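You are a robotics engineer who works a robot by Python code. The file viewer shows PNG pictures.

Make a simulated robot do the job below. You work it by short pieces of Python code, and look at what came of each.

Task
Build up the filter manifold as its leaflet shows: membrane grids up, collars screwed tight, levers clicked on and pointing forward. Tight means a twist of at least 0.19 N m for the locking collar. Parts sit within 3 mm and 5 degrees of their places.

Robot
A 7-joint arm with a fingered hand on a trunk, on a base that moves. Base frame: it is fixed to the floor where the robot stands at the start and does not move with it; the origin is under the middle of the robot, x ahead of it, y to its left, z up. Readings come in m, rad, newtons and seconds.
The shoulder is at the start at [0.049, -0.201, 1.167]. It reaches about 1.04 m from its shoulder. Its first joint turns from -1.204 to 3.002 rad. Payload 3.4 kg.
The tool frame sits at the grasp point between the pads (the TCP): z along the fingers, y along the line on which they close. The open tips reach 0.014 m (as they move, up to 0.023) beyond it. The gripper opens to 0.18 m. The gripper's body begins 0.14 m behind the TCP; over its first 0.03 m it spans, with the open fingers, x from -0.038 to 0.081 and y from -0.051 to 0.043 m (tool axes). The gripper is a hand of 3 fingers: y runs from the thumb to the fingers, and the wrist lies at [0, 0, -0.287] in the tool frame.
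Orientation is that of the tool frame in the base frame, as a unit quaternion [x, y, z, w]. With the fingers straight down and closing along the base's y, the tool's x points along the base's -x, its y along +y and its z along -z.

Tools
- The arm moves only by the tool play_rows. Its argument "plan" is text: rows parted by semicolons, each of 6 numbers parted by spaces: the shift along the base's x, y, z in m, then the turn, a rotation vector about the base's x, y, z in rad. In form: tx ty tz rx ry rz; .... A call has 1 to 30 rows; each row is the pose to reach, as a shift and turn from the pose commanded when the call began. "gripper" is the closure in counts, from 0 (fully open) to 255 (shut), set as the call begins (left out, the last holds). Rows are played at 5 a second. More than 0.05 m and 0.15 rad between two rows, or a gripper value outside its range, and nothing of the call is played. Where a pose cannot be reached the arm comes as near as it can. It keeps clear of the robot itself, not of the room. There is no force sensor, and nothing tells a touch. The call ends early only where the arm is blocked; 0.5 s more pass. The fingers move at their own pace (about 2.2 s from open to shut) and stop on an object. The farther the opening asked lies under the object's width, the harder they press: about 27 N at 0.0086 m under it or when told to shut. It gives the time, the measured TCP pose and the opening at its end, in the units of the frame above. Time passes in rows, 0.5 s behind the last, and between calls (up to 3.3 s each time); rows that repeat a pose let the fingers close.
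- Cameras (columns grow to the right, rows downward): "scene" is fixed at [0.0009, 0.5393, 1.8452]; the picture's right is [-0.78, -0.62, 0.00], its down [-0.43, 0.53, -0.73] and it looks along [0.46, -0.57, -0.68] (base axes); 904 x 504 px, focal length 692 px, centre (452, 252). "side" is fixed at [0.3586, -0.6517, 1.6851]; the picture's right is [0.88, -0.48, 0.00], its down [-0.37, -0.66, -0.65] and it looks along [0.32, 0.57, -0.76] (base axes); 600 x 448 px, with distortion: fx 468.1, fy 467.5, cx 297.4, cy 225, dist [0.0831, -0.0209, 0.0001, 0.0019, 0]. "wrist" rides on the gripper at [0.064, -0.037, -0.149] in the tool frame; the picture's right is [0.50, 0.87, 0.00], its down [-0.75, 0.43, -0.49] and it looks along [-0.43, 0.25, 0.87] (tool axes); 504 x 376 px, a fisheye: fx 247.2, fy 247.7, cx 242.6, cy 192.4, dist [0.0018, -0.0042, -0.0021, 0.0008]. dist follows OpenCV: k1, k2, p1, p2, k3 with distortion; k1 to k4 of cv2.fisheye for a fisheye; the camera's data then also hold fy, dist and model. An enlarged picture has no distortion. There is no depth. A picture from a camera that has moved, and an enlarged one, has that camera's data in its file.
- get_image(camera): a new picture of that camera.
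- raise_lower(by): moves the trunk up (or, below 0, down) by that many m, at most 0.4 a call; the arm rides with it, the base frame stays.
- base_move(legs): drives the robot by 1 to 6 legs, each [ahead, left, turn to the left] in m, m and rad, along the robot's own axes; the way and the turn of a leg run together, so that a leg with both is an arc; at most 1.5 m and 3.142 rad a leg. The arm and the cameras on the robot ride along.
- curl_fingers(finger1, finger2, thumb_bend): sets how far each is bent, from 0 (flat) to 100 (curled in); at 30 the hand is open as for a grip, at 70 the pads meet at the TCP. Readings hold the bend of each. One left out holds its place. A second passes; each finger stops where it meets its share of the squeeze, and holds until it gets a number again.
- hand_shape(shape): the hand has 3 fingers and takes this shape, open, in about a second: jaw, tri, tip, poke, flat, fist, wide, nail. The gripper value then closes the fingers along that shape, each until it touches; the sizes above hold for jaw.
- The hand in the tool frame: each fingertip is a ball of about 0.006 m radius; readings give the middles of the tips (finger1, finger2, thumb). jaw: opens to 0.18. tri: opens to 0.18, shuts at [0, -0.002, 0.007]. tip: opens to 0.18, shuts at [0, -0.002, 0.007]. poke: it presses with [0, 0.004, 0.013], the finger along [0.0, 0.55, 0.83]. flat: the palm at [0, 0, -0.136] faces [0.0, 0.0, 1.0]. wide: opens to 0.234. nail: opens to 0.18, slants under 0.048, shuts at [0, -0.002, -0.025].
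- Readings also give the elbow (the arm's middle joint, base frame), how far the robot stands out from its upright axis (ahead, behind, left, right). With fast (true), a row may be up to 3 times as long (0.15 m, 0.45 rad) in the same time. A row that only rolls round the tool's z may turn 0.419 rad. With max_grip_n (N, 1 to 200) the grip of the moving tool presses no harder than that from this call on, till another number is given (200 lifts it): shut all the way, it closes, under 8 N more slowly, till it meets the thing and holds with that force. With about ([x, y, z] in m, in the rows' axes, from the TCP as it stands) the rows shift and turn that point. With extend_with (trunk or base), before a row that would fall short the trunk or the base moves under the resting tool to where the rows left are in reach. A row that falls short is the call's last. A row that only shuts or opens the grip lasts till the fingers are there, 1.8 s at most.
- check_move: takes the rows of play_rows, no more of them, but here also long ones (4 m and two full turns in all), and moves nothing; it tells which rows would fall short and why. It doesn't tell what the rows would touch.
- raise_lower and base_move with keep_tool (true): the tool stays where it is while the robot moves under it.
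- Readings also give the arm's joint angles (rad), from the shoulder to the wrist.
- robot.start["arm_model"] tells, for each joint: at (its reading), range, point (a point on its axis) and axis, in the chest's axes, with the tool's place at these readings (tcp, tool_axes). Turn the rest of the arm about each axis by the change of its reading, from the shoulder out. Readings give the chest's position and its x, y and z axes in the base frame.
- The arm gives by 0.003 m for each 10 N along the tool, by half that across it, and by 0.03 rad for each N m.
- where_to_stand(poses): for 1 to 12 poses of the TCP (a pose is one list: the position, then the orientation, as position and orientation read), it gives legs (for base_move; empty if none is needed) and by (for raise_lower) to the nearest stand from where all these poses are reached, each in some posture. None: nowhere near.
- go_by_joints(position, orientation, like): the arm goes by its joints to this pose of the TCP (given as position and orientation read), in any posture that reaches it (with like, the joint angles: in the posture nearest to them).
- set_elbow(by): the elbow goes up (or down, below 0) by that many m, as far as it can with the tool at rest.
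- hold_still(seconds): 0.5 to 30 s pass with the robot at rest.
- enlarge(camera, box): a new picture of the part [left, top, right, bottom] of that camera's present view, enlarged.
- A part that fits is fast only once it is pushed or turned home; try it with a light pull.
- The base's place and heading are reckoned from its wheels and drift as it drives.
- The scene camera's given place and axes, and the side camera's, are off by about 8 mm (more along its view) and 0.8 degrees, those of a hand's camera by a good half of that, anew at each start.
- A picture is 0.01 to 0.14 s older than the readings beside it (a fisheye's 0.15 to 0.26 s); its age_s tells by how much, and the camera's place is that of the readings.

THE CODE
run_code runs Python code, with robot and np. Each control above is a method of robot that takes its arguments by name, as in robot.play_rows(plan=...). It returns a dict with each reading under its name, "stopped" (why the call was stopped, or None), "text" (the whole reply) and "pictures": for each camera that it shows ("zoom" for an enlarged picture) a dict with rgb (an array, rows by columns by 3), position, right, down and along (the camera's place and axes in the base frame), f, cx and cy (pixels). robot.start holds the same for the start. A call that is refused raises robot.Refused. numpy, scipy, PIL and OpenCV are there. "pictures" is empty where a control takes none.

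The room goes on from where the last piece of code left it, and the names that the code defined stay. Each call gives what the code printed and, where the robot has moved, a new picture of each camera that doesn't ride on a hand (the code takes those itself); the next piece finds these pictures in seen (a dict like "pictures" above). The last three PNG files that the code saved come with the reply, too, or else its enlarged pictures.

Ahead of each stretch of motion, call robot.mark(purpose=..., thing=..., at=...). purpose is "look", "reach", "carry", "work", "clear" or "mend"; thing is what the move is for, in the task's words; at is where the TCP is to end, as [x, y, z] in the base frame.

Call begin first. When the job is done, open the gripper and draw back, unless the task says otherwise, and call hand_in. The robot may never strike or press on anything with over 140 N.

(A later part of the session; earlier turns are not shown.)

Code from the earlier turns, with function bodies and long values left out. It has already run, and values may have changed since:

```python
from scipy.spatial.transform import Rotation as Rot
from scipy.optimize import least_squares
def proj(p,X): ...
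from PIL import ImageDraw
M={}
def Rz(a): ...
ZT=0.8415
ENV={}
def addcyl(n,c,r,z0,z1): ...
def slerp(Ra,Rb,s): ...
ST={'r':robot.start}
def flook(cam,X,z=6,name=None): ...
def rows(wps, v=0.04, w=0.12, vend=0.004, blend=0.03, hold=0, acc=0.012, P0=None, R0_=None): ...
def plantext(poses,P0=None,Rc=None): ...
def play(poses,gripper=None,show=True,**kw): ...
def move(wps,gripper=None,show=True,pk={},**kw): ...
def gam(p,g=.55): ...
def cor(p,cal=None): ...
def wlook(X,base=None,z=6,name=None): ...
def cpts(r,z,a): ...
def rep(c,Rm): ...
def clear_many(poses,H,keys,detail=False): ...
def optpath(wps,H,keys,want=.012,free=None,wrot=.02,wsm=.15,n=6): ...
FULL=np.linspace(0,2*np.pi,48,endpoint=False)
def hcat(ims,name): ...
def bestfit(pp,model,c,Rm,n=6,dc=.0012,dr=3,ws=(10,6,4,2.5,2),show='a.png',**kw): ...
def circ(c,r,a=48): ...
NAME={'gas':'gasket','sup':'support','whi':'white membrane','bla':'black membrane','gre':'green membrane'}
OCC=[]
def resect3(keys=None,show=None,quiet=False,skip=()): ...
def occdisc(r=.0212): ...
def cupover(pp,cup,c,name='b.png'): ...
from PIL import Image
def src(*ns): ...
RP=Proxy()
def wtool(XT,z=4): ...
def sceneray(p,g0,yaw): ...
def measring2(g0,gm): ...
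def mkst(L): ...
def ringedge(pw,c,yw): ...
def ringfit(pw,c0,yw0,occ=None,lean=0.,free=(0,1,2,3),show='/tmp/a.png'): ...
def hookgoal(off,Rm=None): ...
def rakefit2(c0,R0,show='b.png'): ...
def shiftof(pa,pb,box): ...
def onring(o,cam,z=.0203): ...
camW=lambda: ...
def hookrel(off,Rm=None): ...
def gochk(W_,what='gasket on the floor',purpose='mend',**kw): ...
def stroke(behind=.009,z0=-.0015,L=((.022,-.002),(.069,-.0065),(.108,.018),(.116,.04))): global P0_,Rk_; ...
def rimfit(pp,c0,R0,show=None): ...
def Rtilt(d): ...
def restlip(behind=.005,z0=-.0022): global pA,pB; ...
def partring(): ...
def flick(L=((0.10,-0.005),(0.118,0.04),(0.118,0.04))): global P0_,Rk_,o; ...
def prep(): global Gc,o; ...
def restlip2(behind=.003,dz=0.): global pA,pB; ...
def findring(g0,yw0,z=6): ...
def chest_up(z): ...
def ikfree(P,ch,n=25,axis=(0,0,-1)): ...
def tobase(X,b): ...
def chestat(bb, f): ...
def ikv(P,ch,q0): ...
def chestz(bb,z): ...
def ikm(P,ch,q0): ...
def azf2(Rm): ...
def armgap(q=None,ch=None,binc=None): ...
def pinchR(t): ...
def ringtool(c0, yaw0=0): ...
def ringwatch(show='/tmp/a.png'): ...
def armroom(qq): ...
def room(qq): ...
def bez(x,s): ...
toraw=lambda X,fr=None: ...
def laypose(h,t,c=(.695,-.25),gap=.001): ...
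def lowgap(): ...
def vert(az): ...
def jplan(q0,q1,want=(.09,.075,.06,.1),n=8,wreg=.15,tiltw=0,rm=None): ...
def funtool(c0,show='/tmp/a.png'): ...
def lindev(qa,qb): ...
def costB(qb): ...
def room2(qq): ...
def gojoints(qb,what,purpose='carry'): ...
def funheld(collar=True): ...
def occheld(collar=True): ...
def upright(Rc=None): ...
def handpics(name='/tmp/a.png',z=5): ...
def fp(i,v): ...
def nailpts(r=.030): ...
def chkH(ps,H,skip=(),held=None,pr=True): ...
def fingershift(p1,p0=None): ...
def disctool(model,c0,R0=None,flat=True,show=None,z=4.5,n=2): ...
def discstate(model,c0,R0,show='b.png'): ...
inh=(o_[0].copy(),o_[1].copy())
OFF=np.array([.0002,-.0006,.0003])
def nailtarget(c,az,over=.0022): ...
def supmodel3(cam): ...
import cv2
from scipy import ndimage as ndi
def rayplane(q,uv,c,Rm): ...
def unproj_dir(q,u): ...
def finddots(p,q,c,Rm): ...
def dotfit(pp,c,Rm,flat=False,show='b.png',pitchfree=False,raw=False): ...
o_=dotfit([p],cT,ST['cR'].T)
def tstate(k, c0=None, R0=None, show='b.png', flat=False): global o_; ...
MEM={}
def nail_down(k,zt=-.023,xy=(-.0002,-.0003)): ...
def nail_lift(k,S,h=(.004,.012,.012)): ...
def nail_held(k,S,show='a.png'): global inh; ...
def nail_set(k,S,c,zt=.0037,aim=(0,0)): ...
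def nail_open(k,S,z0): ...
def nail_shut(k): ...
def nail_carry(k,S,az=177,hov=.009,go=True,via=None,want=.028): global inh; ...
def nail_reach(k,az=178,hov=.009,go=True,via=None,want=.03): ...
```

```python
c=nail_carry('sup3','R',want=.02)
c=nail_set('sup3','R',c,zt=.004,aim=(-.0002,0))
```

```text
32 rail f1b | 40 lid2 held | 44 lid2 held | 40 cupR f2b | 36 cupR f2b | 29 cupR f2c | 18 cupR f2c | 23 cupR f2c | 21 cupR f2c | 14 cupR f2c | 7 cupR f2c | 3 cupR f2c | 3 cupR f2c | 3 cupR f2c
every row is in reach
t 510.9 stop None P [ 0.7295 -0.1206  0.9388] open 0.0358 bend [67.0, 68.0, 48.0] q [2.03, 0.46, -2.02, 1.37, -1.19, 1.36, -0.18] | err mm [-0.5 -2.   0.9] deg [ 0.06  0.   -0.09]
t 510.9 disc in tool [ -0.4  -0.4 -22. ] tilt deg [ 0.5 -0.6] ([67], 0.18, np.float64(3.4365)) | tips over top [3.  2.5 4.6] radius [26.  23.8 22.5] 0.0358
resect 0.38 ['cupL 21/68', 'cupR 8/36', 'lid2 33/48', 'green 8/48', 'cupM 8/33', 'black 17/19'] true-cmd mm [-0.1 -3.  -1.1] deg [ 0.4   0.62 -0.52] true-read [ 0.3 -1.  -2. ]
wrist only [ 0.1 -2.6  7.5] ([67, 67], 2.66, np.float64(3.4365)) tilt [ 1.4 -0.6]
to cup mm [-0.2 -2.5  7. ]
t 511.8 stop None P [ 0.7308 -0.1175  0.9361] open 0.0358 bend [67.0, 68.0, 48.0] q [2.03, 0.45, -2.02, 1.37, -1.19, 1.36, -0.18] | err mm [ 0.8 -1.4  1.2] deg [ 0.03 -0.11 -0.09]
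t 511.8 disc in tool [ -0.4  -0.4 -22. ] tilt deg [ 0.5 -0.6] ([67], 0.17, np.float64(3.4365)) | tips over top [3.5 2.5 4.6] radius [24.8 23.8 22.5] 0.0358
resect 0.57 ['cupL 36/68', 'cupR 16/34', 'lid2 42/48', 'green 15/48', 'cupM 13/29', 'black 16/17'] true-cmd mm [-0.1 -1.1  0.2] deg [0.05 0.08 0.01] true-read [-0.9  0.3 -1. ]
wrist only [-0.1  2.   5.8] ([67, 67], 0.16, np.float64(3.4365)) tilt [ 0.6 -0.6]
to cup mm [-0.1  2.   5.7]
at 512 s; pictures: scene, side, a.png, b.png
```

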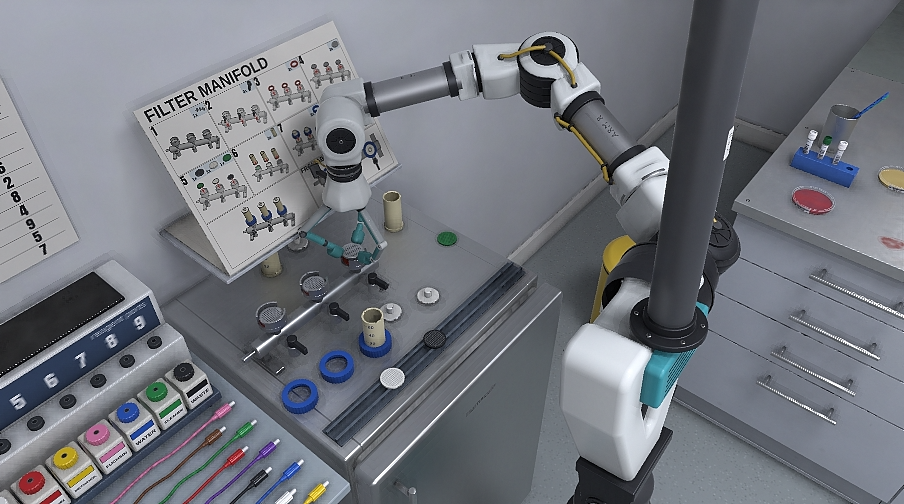

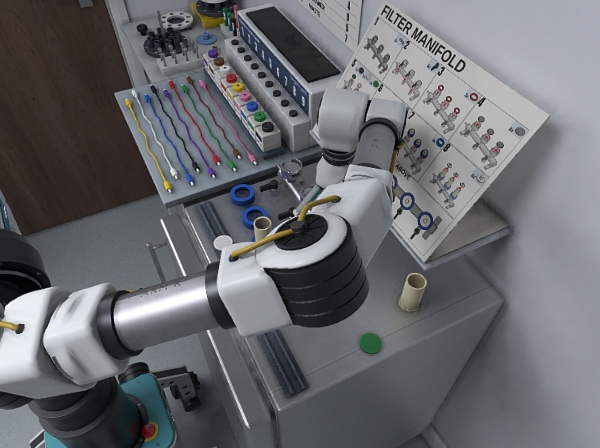

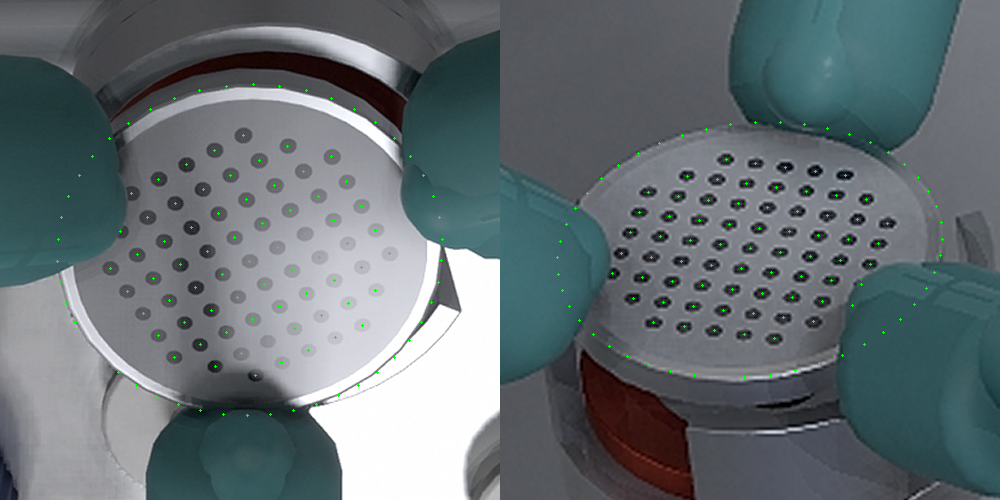

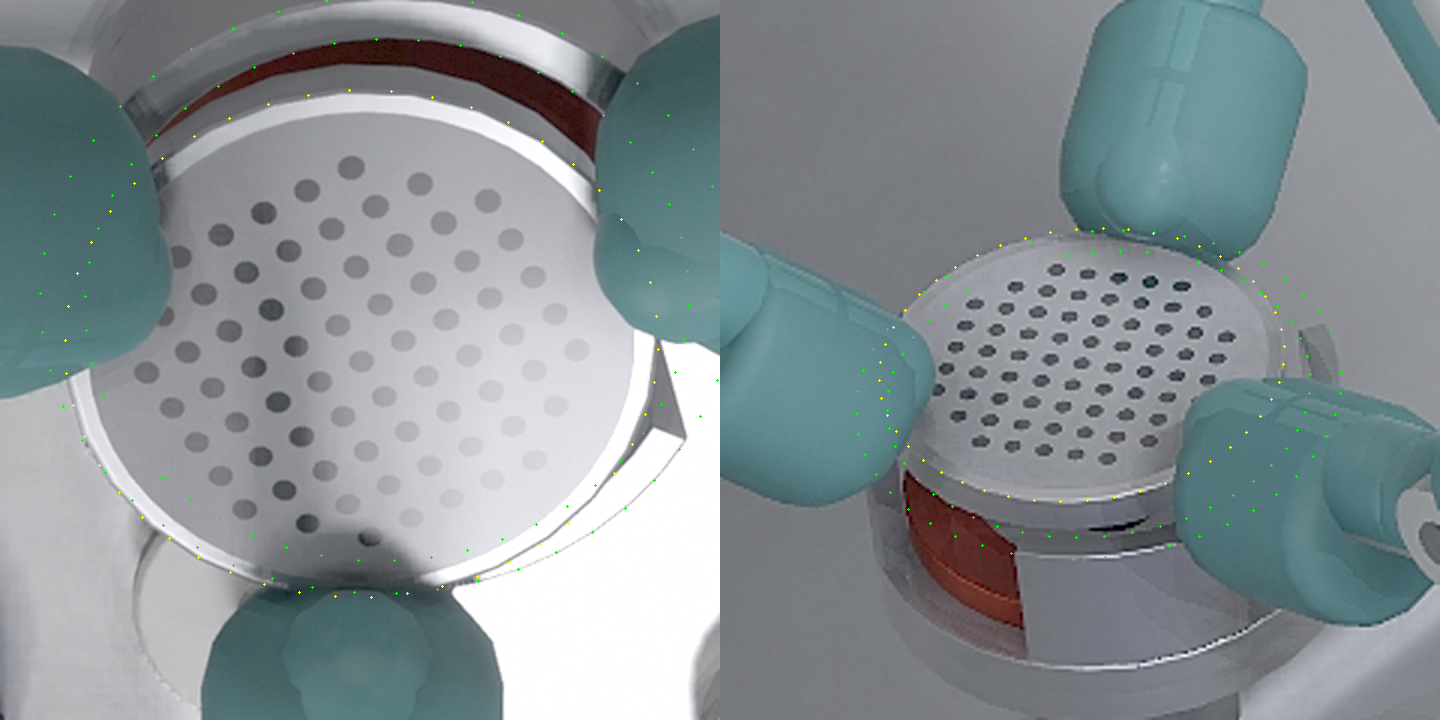

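```python
c=nail_set('sup3','R',c,zt=.0045,aim=(0,-.0002))
```

```text
t 512.7 stop None P [ 0.7311 -0.1195  0.9338] open 0.036 bend [67.0, 68.0, 48.0] q [2.03, 0.46, -2.02, 1.37, -1.19, 1.36, -0.18] | err mm [ 1.  -1.3  0.1] deg [ 0.03 -0.11 -0.09]
t 512.7 disc in tool [ -0.   -0.5 -21.9] tilt deg [ 1.4 -1.1] ([67], 0.23, np.float64(3.4365)) | tips over top [3.5 3.7 4.6] radius [25.5 22.9 22.4] 0.036
resect 0.53 ['cupR 22/48', 'cupL 34/68', 'lid2 41/48', 'green 12/46', 'cupM 13/31', 'lid1 5/17', 'black 19/20'] true-cmd mm [ 0.  -0.1 -0. ] deg [0.03 0.07 0.04] true-read [-0.9  1.2 -0.1]
wrist only [0.5 0.7 4.3] ([67, 67], 0.36, np.float64(3.4365)) tilt [ 1.4 -1.2]
to cup mm [0.5 0.7 4.2]
at 513 s; pictures: scene, side, a.png, b.png
```

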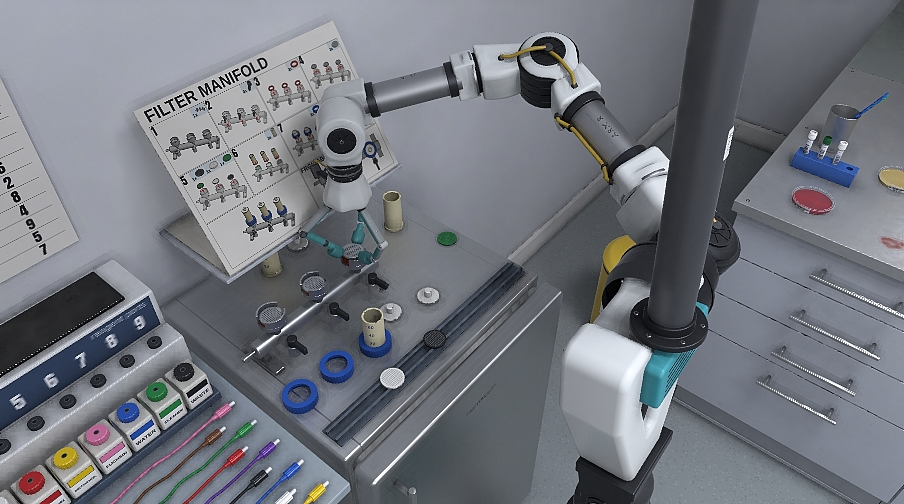

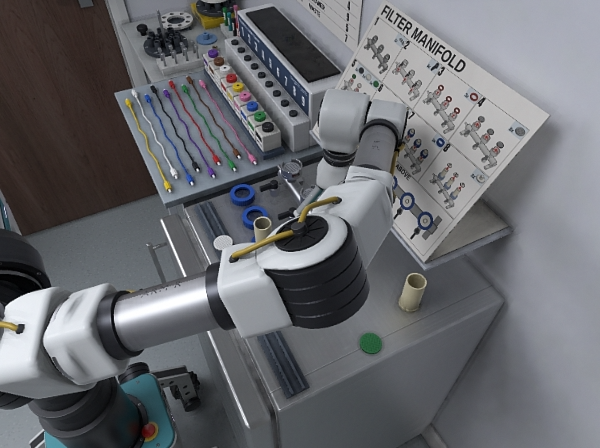

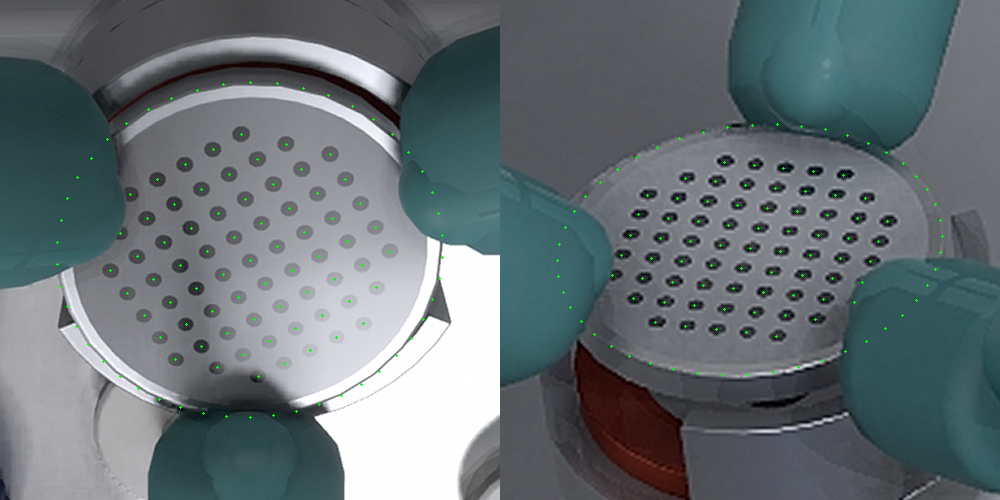

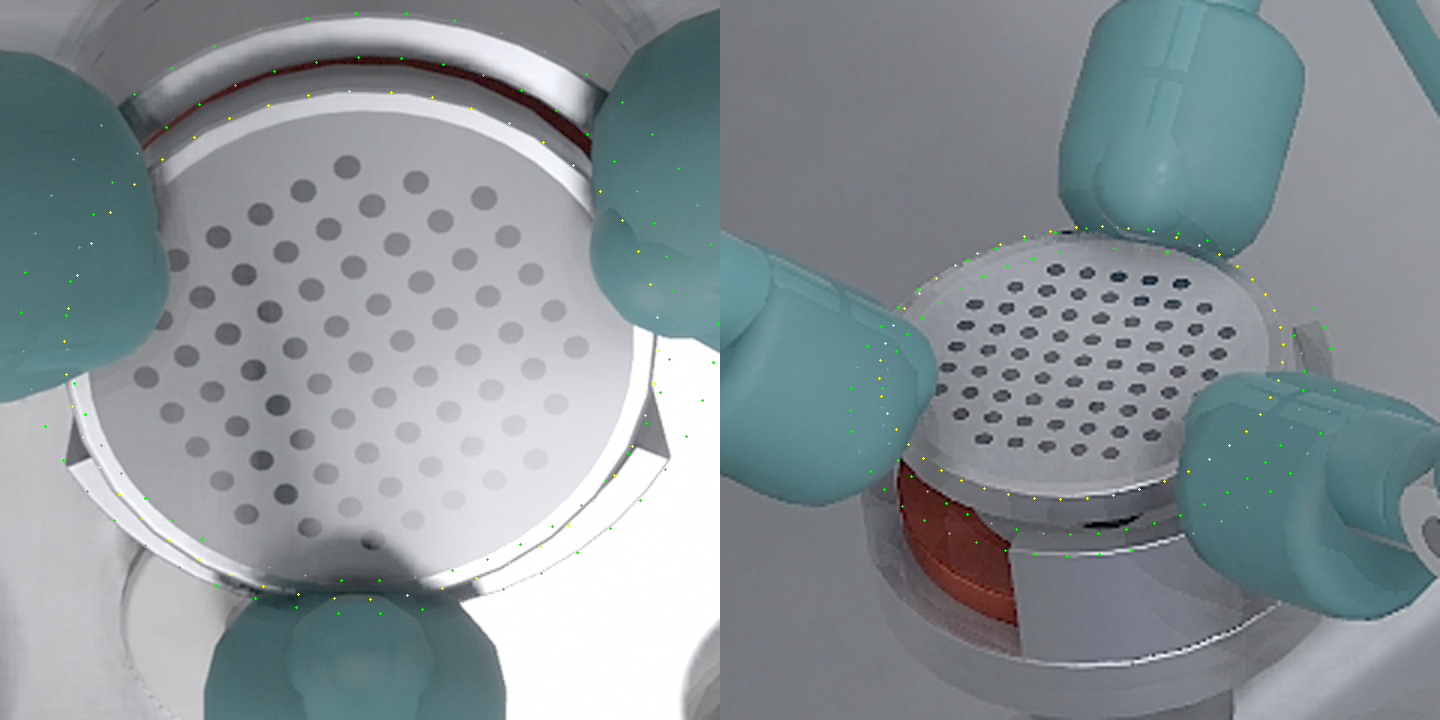

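```python
move([(ST['cP']+[-.0003,-.0006,-.001],ST['cR'])],v=.003,acc=.003,vend=.002,hold=0)
nail_open('sup3','R',-.0077)
def memmodel(cam): return [cpts(.02115,0,FULL)]
for k in ('black','white','green'): MEM[k]=memmodel
nail_reach('black',178,go=False)
```

```text
t 513.3 stop None P [ 0.731  -0.1194  0.9345] open 0.036 bend [67.0, 68.0, 48.0] q [2.03, 0.46, -2.02, 1.38, -1.19, 1.36, -0.18] | err mm [ 1.2 -0.6  1.8] deg [ 0.03 -0.11 -0.09]
t 514.3 stop None P [ 0.731  -0.1195  0.9345] open 0.0477 bend [64.0, 64.0, 48.0] q [2.03, 0.46, -2.02, 1.38, -1.19, 1.36, -0.18] | err mm [ 1.2 -0.7  1.8] deg [ 0.03 -0.11 -0.09]
resect 0.53 ['cupR 41/68', 'cupL 28/68', 'lid2 37/48', 'green 8/40', 'cupM 11/28', 'lid1 8/17', 'black 19/19'] true-cmd mm [ 0.1 -0.7  0.4] deg [0.13 0.18 0.02] true-read [-1.1 -0.1 -1.4]
in cup R [ 0.5 -0.1 -7.9] tilt [ 0.2 -0.2] ([67, 65], 0.29, np.float64(3.4365))
9 cupR f2c | 22 cupR f2c | 42 cupR f0c | 68 cupR f0c | 81 fun1 f2c | 66 fun1 f2c | 52 fun1 f2c | 42 fun1 f2c | 29 fun1 f2b | 18 black f1c | 9 black f2c | 6 black f2c | 6 black f2c | 6 black f2c
every row is in reach
[[ 0.726 -0.119  0.947]
 [ 0.657 -0.119  0.986]
 [ 0.595 -0.117  0.982]
 [ 0.547 -0.112  0.937]
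 [ 0.519 -0.101  0.853]]
at 514 s; pictures: scene, side, c.png
```

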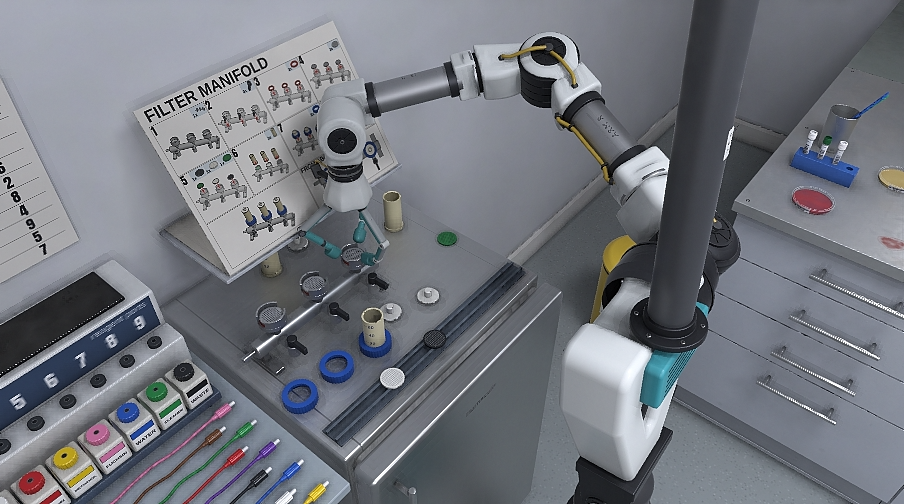

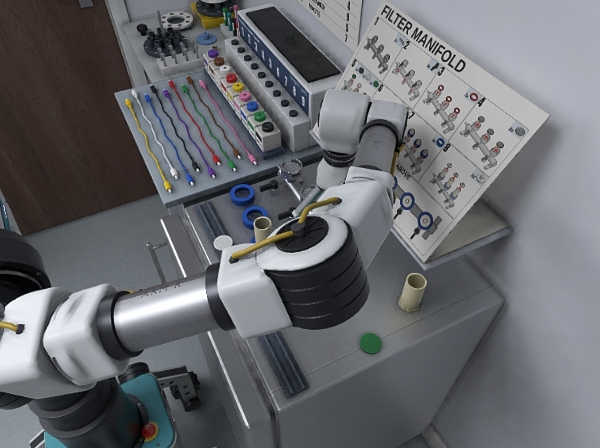

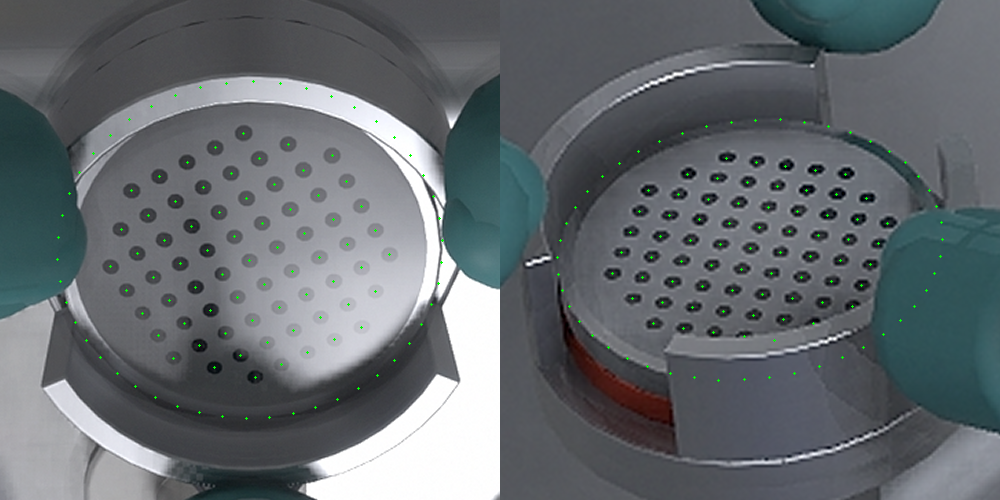

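```python
a=RP.enlarge(camera='scene',box=[170,135,320,219])['pictures']['zoom']['rgb']
b=RP.enlarge(camera='scene',box=[190,180,340,264])['pictures']['zoom']['rgb']
Image.fromarray(a).save('/tmp/a.png');Image.fromarray(b).save('/tmp/b.png')
d=RP.enlarge(camera='side',box=[320,40,520,190])['pictures']['zoom']['rgb'];Image.fromarray(d).save('/tmp/c.png')
```

```text
at 514 s; pictures: a.png, b.png, c.png
```

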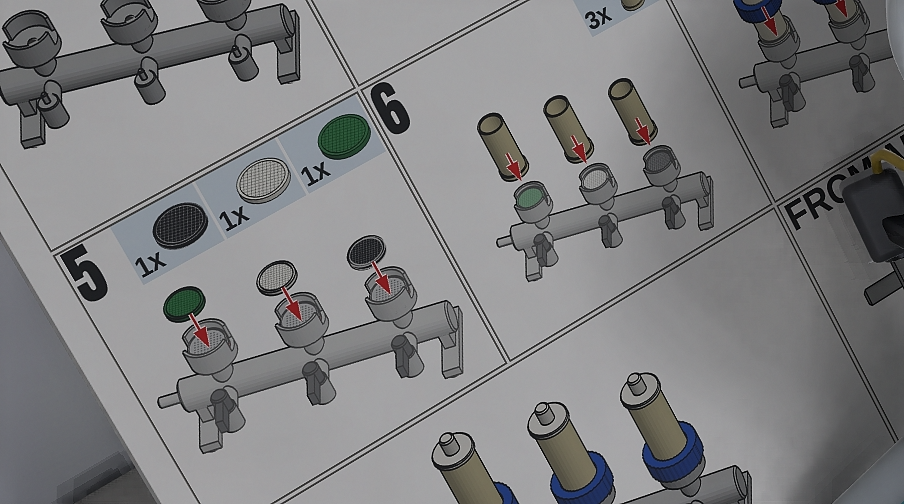

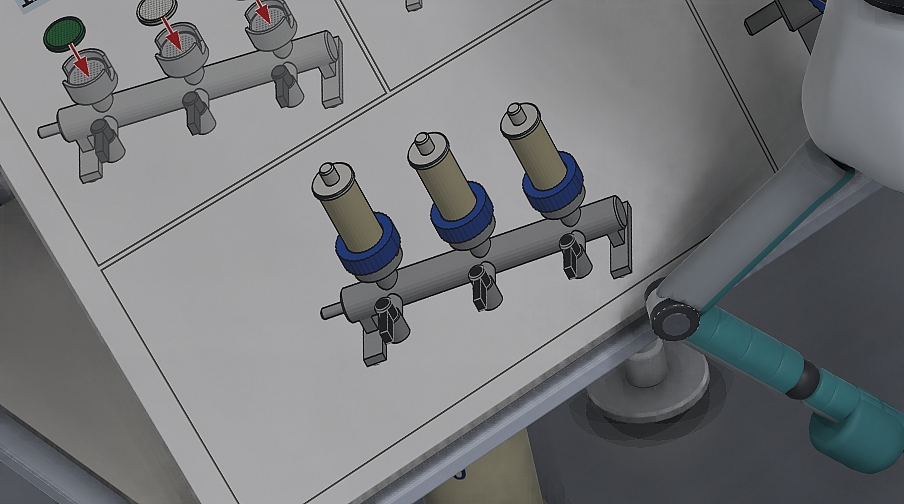

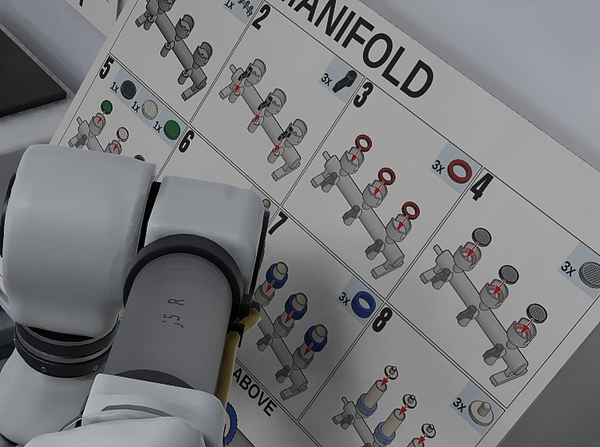

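```python
o=nail_reach('black',178,want=.026)
```

```text
9 cupR f2c | 20 cupR f2c | 40 cupR f2c | 66 cupR f0c | 61 fun1 f2c | 46 fun1 f2c | 38 fun1 f2c | 26 fun1 f2b | 18 black f1c | 9 black f1c | 6 black f2c | 6 black f2c | 6 black f2c
every row is in reach
t 516.9 stop None P [ 0.5214 -0.1018  0.8547] open 0.0479 bend [64.0, 64.0, 48.0] q [2.05, 0.54, -2.08, 2.05, -1.41, 1.16, 0.39] | err mm [ 2.  -0.7  1.4] deg [ 0.22 -0.07  0.1 ]
t 516.9 disc in tool [ -0.    1.  -10.7] tilt deg [ 0.3 -0.1] (48, 0.94) | tips over top [14.5 14.7 14.7] radius [29.5 30.  31.4] 0.0479
at 517 s; pictures: scene, side, b.png
```

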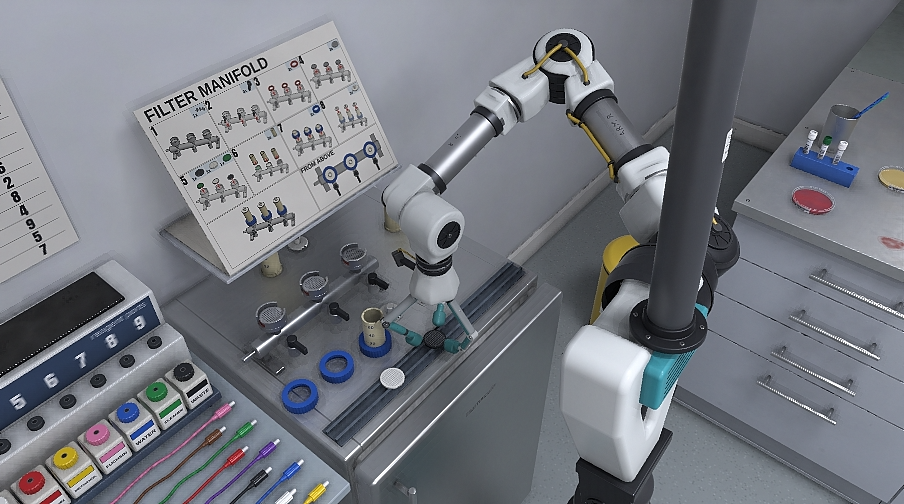

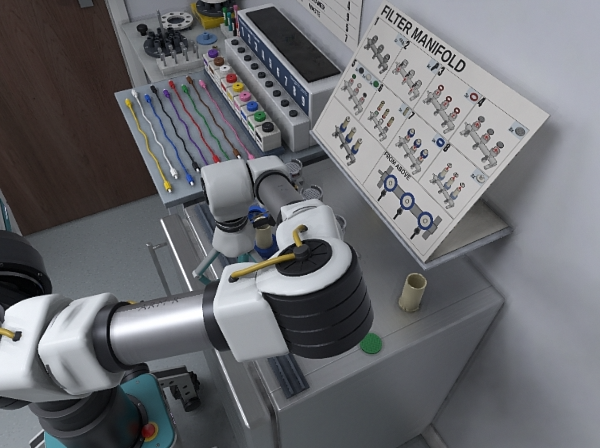

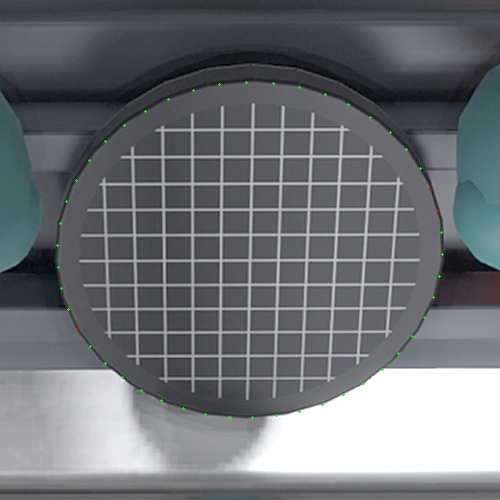

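```python
GP=[.0032]
def findcells(p,q,c,Rm,dark):
    g=p['rgb'].astype(float).mean(2);s=q['f']/np.linalg.norm(q['position']-c)*.001
    g=ndi.gaussian_filter(g,max(.5,s*.06));k=int(s*1.1)|1;k=max(k,5)
    d=(g-ndi.grey_opening(g,size=(k,k))) if dark else (ndi.grey_closing(g,size=(k,k))-g)
    poly=proj(q,circ(np.zeros(3),.0195,32)@Rm.T+c);mask=np.zeros(g.shape,np.uint8);cv2.fillPoly(mask,[poly.round().astype(np.int32)],1)
    loc=ndi.percentile_filter(d[::2,::2],88,size=int(s*2.2)|1);loc=cv2.resize(loc,(g.shape[1],g.shape[0]))
    lab,n=ndi.label((d<.45*loc)&(mask>0));out=[];ar=[]
    cosv=abs(Rm[:,2]@(q['position']-c))/np.linalg.norm(q['position']-c)
    for i,sl in enumerate(ndi.find_objects(lab)):
        m=lab[sl]==i+1;a=m.sum()/s/s/cosv
        if 3.5<a<11:
            y,x=np.nonzero(m);out.append((x.mean()+sl[1].start,y.mean()+sl[0].start));ar.append(a)
    out=np.array(out);ar=np.array(ar)
    return out[abs(ar/np.median(ar)-1)<.25] if len(ar) else out
def gridfit(pp,c,Rm,dark,flat=False,show='b.png',pitchfree=False):
    c=np.array(c,float);qs=[cor(p) for p in pp];D=[];yaw=None
    for p,q in zip(pp,qs):
        uv=findcells(p,q,c,Rm,dark)
        if len(uv)<15: print('few cells',p.get('cam'),len(uv));continue
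        L=rayplane(q,uv,c,Rm)[:,:2];dv=L[:,None]-L[None];dd=np.linalg.norm(dv,axis=2);m=(dd>GP[0]*.8)&(dd<GP[0]*1.2)
        a=np.angle(np.exp(4j*np.arctan2(dv[m][:,1],dv[m][:,0])).mean())/4
        if yaw is None: yaw=a
        a=a+np.round((yaw-a)/(np.pi/2))*np.pi/2
        U=L@np.array([[np.cos(a),-np.sin(a)],[np.sin(a),np.cos(a)]])/np.median(dd[m])-.5;ph=np.angle(np.exp(2j*np.pi*U).mean(0))/(2*np.pi);I=np.round(U-ph);good=np.abs(U-ph-I).max(1)<.25
        sc=[((((abs(I[good]-[i,j]+.5)+.5)**2).sum(1)<=37.5).sum()-.6*np.hypot(i+ph[0],j+ph[1]),i,j) for i in(-1,0,1) for j in(-1,0,1)];sc.sort();_,i,j=sc[-1];I=I-[i,j]+.5;good&=((abs(I)+.5)**2).sum(1)<=35
        if sc[-1][0]-sc[-2][0]<2: print('ambiguous',p.get('cam'),np.round(sc[-2:],1).tolist())
        D.append((p,q,uv[good],I[good]))
    R1=Rm@Rz(np.degrees(yaw))
    def un(x): return c+x[:3],Rot.from_rotvec(x[3:6]).as_matrix()@R1
    def f(x):
        cc,RR=un(x);r=[(proj(q,np.c_[I*(GP[0]+x[6]),np.zeros(len(I))]@RR.T+cc)-uv).ravel() for p,q,uv,I in D]
        ax=R1[:,2];t=x[3:6]-ax*(ax@x[3:6]);return np.concatenate(r+[t/(1e-5 if flat else 1),[x[6]/(1 if pitchfree else 1e-8)]])
    x=least_squares(f,np.zeros(7),loss='soft_l1',x_scale=[1e-3]*3+[.02]*3+[1e-5]).x;cc,RR=un(x);res=f(x)[:-4]
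    if show:
        ims=[]
        for p,q,uv,I in D:
            u=proj(q,np.r_[np.c_[I*GP[0],np.zeros(len(I))],circ(np.zeros(3),.02115,48)]@RR.T+cc);lo=u.min(0);hi=u.max(0);m=(lo+hi)/2;h=max(hi-lo)*.65;k=250/h
            im=Image.fromarray(gam(p,.8)).transform((500,500),Image.EXTENT,(m[0]-h+.5,m[1]-h+.5,m[0]+h+.5,m[1]+h+.5),Image.BICUBIC);d=ImageDraw.Draw(im)
            for a,b in (u-m+h)*k: d.ellipse([a-1,b-1,a+1,b+1],fill=(255,0,255))
            ims.append(np.array(im))
        hcat(ims,show)
    return cc,RR,([len(d[2]) for d in D],round(float(np.sqrt((res**2).mean())),2))
for k in ('white','black','green'):
    X=M[k][0];p=flook('scene',X);q=cor(p)
    try:
        c,R_,s=gridfit([p],X,np.eye(3),k=='black',flat=True,show=None);C=q['position']
        lam=(X[2]-C[2])/(c[2]-C[2]);print(k,s,'pitch',GP[0]*lam*1000,'xy moved',((C+(c-C)*lam-X)*1000).round(2))
    except Exception as e: print(k,e)
g_=gridfit([wtool(o_[0],4.5)],o_[0],o_[1],True);print(g_[0]*1000,g_[2],o_[0]*1000)
```

```text
white ([88], 0.11) pitch 3.1066247332123136 xy moved [ 0.14 -0.09  0.  ]
black ([88], 0.13) pitch 3.1062091342074085 xy moved [ 0.11 -0.01  0.  ]
few cells scene 1
green loop of ufunc does not support argument 0 of type NoneType which has no callable degrees method
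[-1.2293  1.8261 -7.9987] ([88], 0.19) [ -0.0401   1.0291 -10.674 ]
at 517 s; pictures: b.png
```

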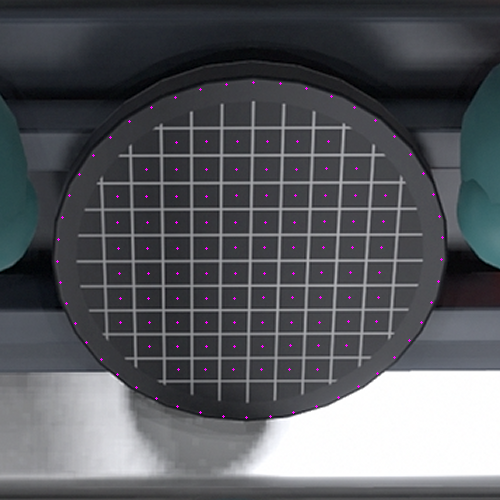

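```python
GP[0]=.0031064
def patfit(k,pp,c,Rm,**kw): return dotfit(pp,c,Rm,**kw) if k.startswith('sup') else gridfit(pp,c,Rm,k=='black',**kw)
def tstate(k,c0=None,R0=None,show='b.png',flat=False):
    global o_
    if c0 is None: c0=ST['R'].T@(M[k][0]-ST['P']) if k in ENV else o_[0]
    R0=ST['cR'].T if R0 is None else R0
    o=patfit(k,[wtool(c0,4.5)],c0,R0,flat=flat,show=show)
    T=np.array(ST['r']['fingertips']);L=(T-o[0])@o[1];o_=o
    print('t',ST['r']['t'],'disc in tool',(o[0]*1000).round(1),'tilt deg',np.degrees((ST['cR']@o[1])[:2,2]).round(1),o[2],'| tips over top',(L[:,2]*1000).round(1),'radius',(np.hypot(L[:,0],L[:,1])*1000).round(1),ST['r']['opening']);return o
def nail_held(k,S,show='a.png'):
    global inh
    o=tstate(k,o_[0],o_[1],show=None);inh=(o[0].copy(),o[1].copy());occdisc();cup=M['cup'+S][0]
    for i in range(3):
        resect3();c0=ST['tP']+ST['tR']@inh[0];R0_=ST['tR']@inh[1];pp=[wlook(c0,z=4.5),flook('scene',c0)]
        c,Rm,s=patfit(k,pp,c0,R0_,show=show);print('wrist only',((c0-cup)*1000).round(1),s,'tilt',np.degrees(Rm[:2,2]).round(1))
        if s[1]<1.1: break
    ST['ok']=s[1]<1.1 and len(s[0])==2
    print('to cup mm',((c-cup)*1000).round(1));cupover(pp,cup,c);return c
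def nail_open(k,S,z0):
    RP.mark(purpose='clear',thing=NAME[k[:3]]+' in cup '+S,at=[float(v) for v in ST['cP']])
    play([(ST['cP'],ST['cR'])],gripper=187);OCC[:]=[];cup=M['cup'+S][0]
    resect3();c0=cup+[0,0,z0];c,Rm,s=patfit(k,[wlook(c0,z=4.5),flook('scene',c0)],c0,np.eye(3),show='c.png');print('in cup',S,((c-cup)*1000).round(1),'tilt',np.degrees(Rm[:2,2]).round(1),s)
o=tstate('black',o_[0])
o=nail_down('black',zt=-.0225)
if abs(o[0][2]+.0226)<.001 and np.hypot(*o[0][:2])<.002:
    o=nail_shut('black')
    if .034<ST['r']['opening']<.04: o=nail_lift('black','R');nail_carry('black','R',go=False,want=.024)
```

```text
t 516.9 disc in tool [  0.8   0.4 -12.2] tilt deg [ 0.2 -0. ] ([88], 0.19) | tips over top [13.  13.2 13.2] radius [29.1 30.9 30.8] 0.0479
t 518.0 stop None P [ 0.5205 -0.1031  0.8438] open 0.0479 bend [64.0, 64.0, 48.0] q [2.06, 0.53, -2.11, 2.06, -1.41, 1.13, 0.39] | err mm [ 0.7 -0.9  0.8] deg [ 0.19 -0.18  0.1 ]
t 518.0 disc in tool [  0.3  -0.8 -23. ] tilt deg [0.1 0.1] ([88], 0.17) | tips over top [2.1 2.5 2.4] radius [30.2 31.1 29.6] 0.0479
t 519.1 stop None P [ 0.5208 -0.1038  0.8449] open 0.0373 bend [67.0, 67.0, 48.0] q [2.06, 0.53, -2.11, 2.06, -1.41, 1.13, 0.39] | err mm [ 1.  -1.6  1.9] deg [ 0.19 -0.18  0.1 ]
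t 519.1 disc in tool [ -1.1   1.4 -23.1] tilt deg [0.1 0.1] ([87], 0.18) | tips over top [3.1 3.2 3.8] radius [23.9 23.3 22.9] 0.0373
t 520.0 stop None P [ 0.5202 -0.103   0.8564] open 0.0364 bend [68.0, 67.0, 48.0] q [2.08, 0.54, -2.09, 2.06, -1.39, 1.15, 0.39] | err mm [ 0.4 -0.8  1.4] deg [ 0.19 -0.18  0.1 ]
t 520.0 disc in tool [ -1.1  -0.5 -22. ] tilt deg [0.7 0.4] ([85], 0.16) | tips over top [4.2 4.  3.8] radius [24.9 24.2 21.9] 0.0364
16 rail f2c | 24 fun1 f2b | 22 fun1 f2b | 26 fun1 f2c | 35 fun1 f2c | 46 levR held | 48 cupR held | 36 cupR held | 33 cupR f2c | 24 cupR f2c | 14 cupR f2c | 7 cupR f2c | 3 cupR f2c | 3 cupR f2c | 3 cupR f2c
every row is in reach
[[ 0.52  -0.102  0.871]
 [ 0.584 -0.11   0.923]
 [ 0.645 -0.115  0.96 ]
 [ 0.696 -0.118  0.972]
 [ 0.727 -0.119  0.948]
 [ 0.73  -0.119  0.938]] [np.float64(178.0), np.float64(178.0), np.float64(178.0), np.float64(177.0), np.float64(177.0), np.float64(177.0)]
at 520 s; pictures: scene, side, b.png
```

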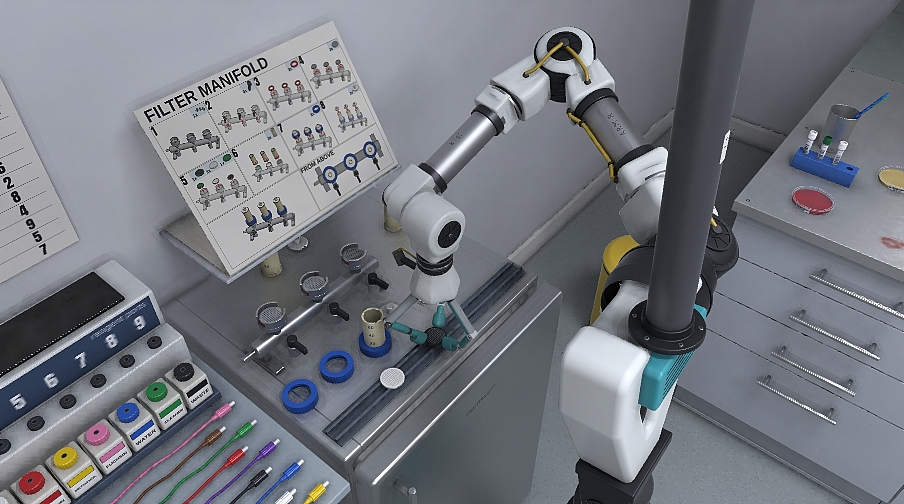

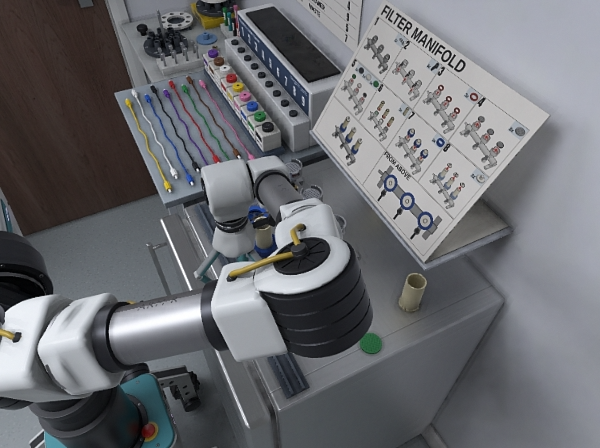

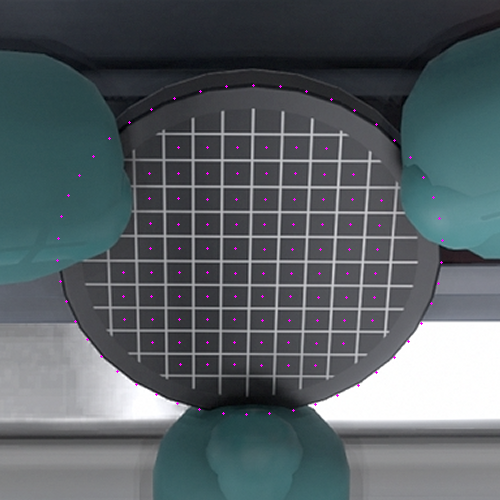

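```python
c=nail_carry('black','R',want=.024)
if ST['ok']: c=nail_set('black','R',c,zt=.004,aim=(-.0002,0))
```

```text
16 rail f2c | 24 fun1 f2b | 22 fun1 f2b | 26 fun1 f2c | 35 fun1 f2c | 46 levR held | 48 cupR held | 36 cupR held | 33 cupR f2c | 24 cupR f2c | 14 cupR f2c | 7 cupR f2c | 3 cupR f2c | 3 cupR f2c | 3 cupR f2c
every row is in reach
t 523.0 stop None P [ 0.732  -0.12    0.9388] open 0.0 bend [74.0, 74.0, 50.0] q [2.05, 0.46, -2.02, 1.38, -1.19, 1.37, -0.18] | err mm [ 1.5 -0.8  0.8] deg [ 0.05 -0.11  0.02]
few cells wrist 2
Traceback (most recent call last):
  File "code403", line 12, in nail_held
    o=tstate(k,o_[0],o_[1],show=None);inh=(o[0].copy(),o[1].copy());occdisc();cup=M['cup'+S][0]
  File "code403", line 7, in tstate
    o=patfit(k,[wtool(c0,4.5)],c0,R0,flat=flat,show=show)
  File "code403", line 2, in patfit
    def patfit(k,pp,c,Rm,**kw): return dotfit(pp,c,Rm,**kw) if k.startswith('sup') else gridfit(pp,c,Rm,k=='black',**kw)
                                                                                        ~~~~~~~^^^^^^^^^^^^^^^^^^^^^^^^^
  File "code402", line 29, in gridfit
    R1=Rm@Rz(np.degrees(yaw))
             ~~~~~~~~~~^^^^^
TypeError: loop of ufunc does not support argument 0 of type NoneType which has no callable degrees method
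at 523 s; pictures: scene, side, 2750_zoom.png
```

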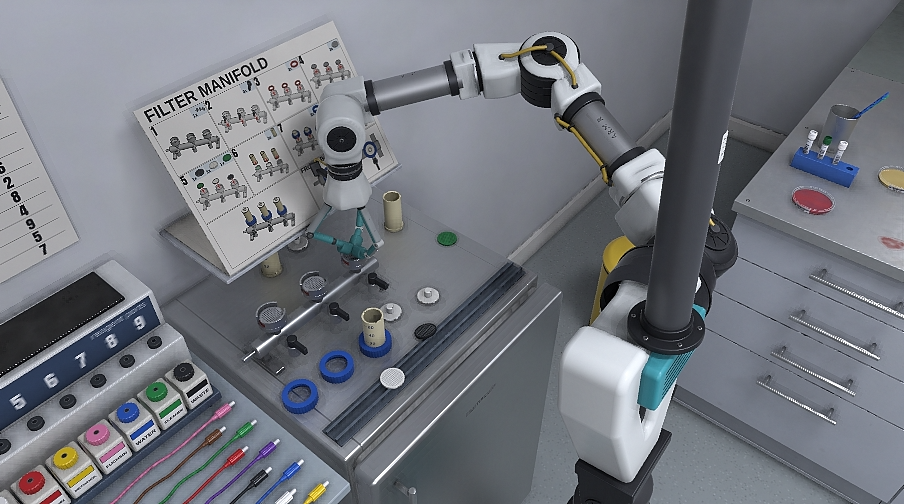

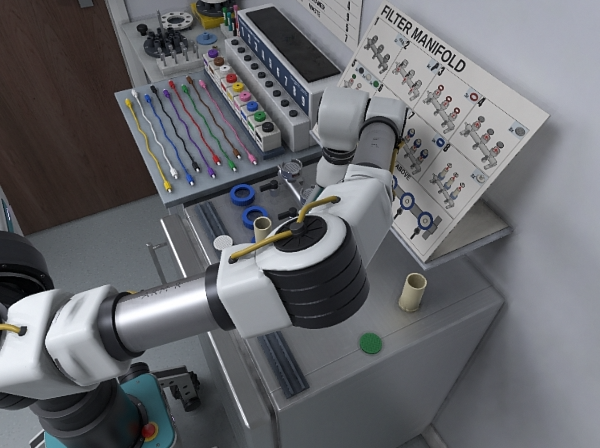

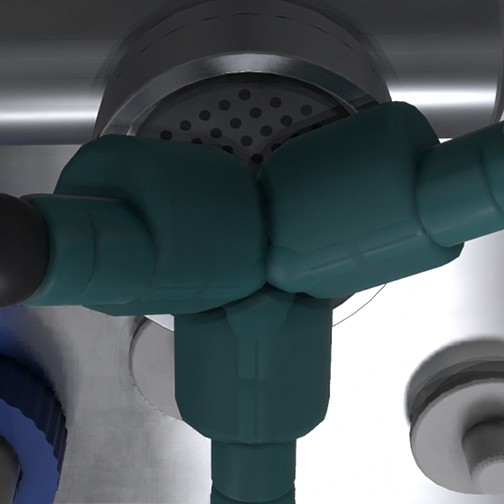

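```python
OCC[:]=[]
X=np.array([.535,-.10,.86])
hcat([gam(flook('scene',X,6),.7),gam(wlook(X,z=6),.8)],'/tmp/a.png')
```

```text
at 523 s; pictures: a.png
```

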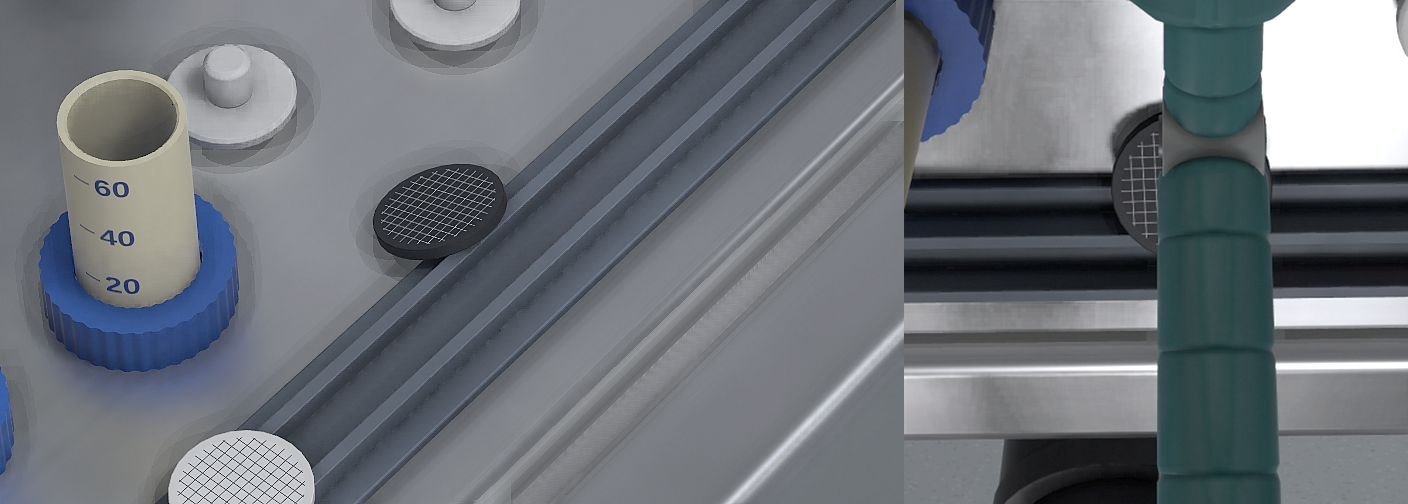

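```python
X=np.array([.546,-.103,.861]);R0=Rot.from_rotvec([0,np.radians(20),0]).as_matrix()
p=flook('scene',X,6);q=cor(p)
o=bestfit([p],memmodel,X,R0,n=6,dc=.002,dr=3,ws=(14,10,6,4,2.5,2),show='a.png');print(rep(*o[:2]),o[2])
g_=gridfit([p],o[0],o[1],True,show='b.png');print(g_[0],np.degrees(g_[1][:2,2]),g_[2])
c,R_=g_[:2];low=(circ(np.array([0,0,-.0042]),.02115,72)@R_.T+c);print('lowest',low[low[:,2].argmin()],ZT,'rail clearance',ENV['rail'](np.concatenate([circ(np.array([0,0,-.0042]),r,72) for r in np.arange(.012,.0212,.001)])@R_.T+c).min())
print(ST['r']['fingertips'])
o=bestfit([flook('scene',M['fun1'][0])],lambda cam:[cpts(.019,0,FULL)],M['fun1'][0],np.eye(3),n=1,rotprior=1e-4,posprior=np.array([.02,.02,1e-5]),show=None);print('fun1 moved',((o[0]-M['fun1'][0])*1000).round(1),o[2])
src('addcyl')
```

```text
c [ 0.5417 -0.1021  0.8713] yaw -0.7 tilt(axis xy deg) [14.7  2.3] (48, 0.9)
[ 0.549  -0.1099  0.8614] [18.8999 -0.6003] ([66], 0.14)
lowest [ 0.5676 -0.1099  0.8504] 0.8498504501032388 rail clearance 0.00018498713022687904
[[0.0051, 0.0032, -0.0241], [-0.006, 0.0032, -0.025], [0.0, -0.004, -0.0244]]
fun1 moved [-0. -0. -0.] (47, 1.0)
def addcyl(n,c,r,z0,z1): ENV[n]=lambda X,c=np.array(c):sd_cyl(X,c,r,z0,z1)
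at 523 s; pictures: a.png, b.png
```

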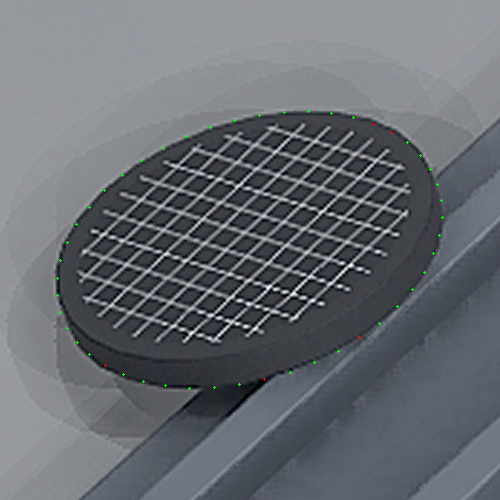

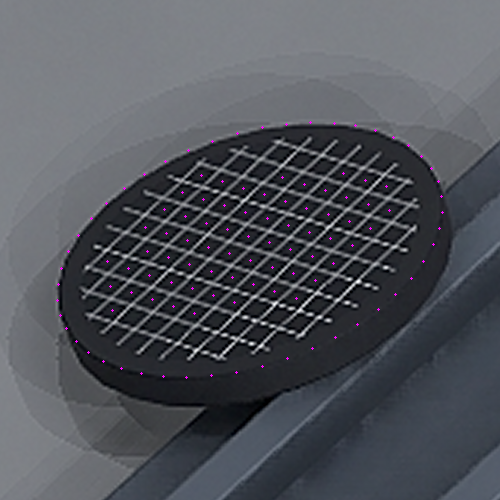

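```python
M['black']=(np.array([.5494,-.1103,.8609]),.02115);addcyl('black',[.549,-.110,0],.021,ZT,.868)
def nail_reach(k,az=178,hov=.009,go=True,via=None,want=.03,gripper=None):
    Pg,Rg=nailtarget(M[k][0],az);P0=ST['cP'];R0_=ST['cR']
    dirn=(Pg-P0)*[1,1,0];L=np.linalg.norm(dirn);dirn/=L;H=Pg-OFF+[0,0,hov]
    w=[(P0+[-.004,0,.014],R0_),(np.array([*(P0+dirn*L*.35)[:2],P0[2]+.02]),slerp(R0_,Rg,.4)),(np.array([*(P0+dirn*L*.75)[:2],P0[2]+.01]),slerp(R0_,Rg,.9)),(H-dirn*.012+[0,0,.04],Rg),(H,Rg)] if via is None else via+[(H,Rg)]
    w=optpath(w,nailpts(.030),[n for n in ENV if n not in ('wall','table')],want=want,free=list(range(1,len(w)-1)),n=4)
    ps_=rows(w,v=.04,hold=2);m=chkH(ps_,nailpts(.030))
    r=RP.check_move(plan=plantext(ps_))['text'].split('\n')[0];print(r)
    if go and m[0]>3 and r.startswith('every'):
        RP.mark(purpose='reach',thing=NAME[k[:3]],at=[float(v) for v in Pg]);play(ps_,gripper);return tstate(k)
    print(np.round([p for p,_ in w],3))
for az in (166,172,178,184,190):
    P,R_=nailtarget(M['white'][0],az);print(az,clear_many([(P,R_)],nailpts(.030),[n for n in ENV if n not in ('white','table','rail')],True))
nail_reach('white',176,go=False)
```

```text
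166 [(30.6, 'col3', 'f0c')]
172 [(24.5, 'col3', 'f0b')]
178 [(18.5, 'col3', 'f0b')]
184 [(13.3, 'col3', 'f0b')]
190 [(5.8, 'fun1', 'f0a')]
14 cupR f2c | 24 cupR f0c | 36 cupR f0c | 58 cupR f0c | 55 fun1 f2c | 42 fun1 f2c | 26 fun1 f2c | 26 fun1 f0c | 27 fun1 f0c | 17 white f2c | 8 white f2c | 6 white f2c | 6 white f2c | 6 white f2c
every row is in reach
[[ 0.726 -0.119  0.952]
 [ 0.659 -0.089  0.974]
 [ 0.598 -0.059  0.969]
 [ 0.549 -0.026  0.93 ]
 [ 0.523  0.013  0.853]]
at 523 s; pictures: scene, side
```

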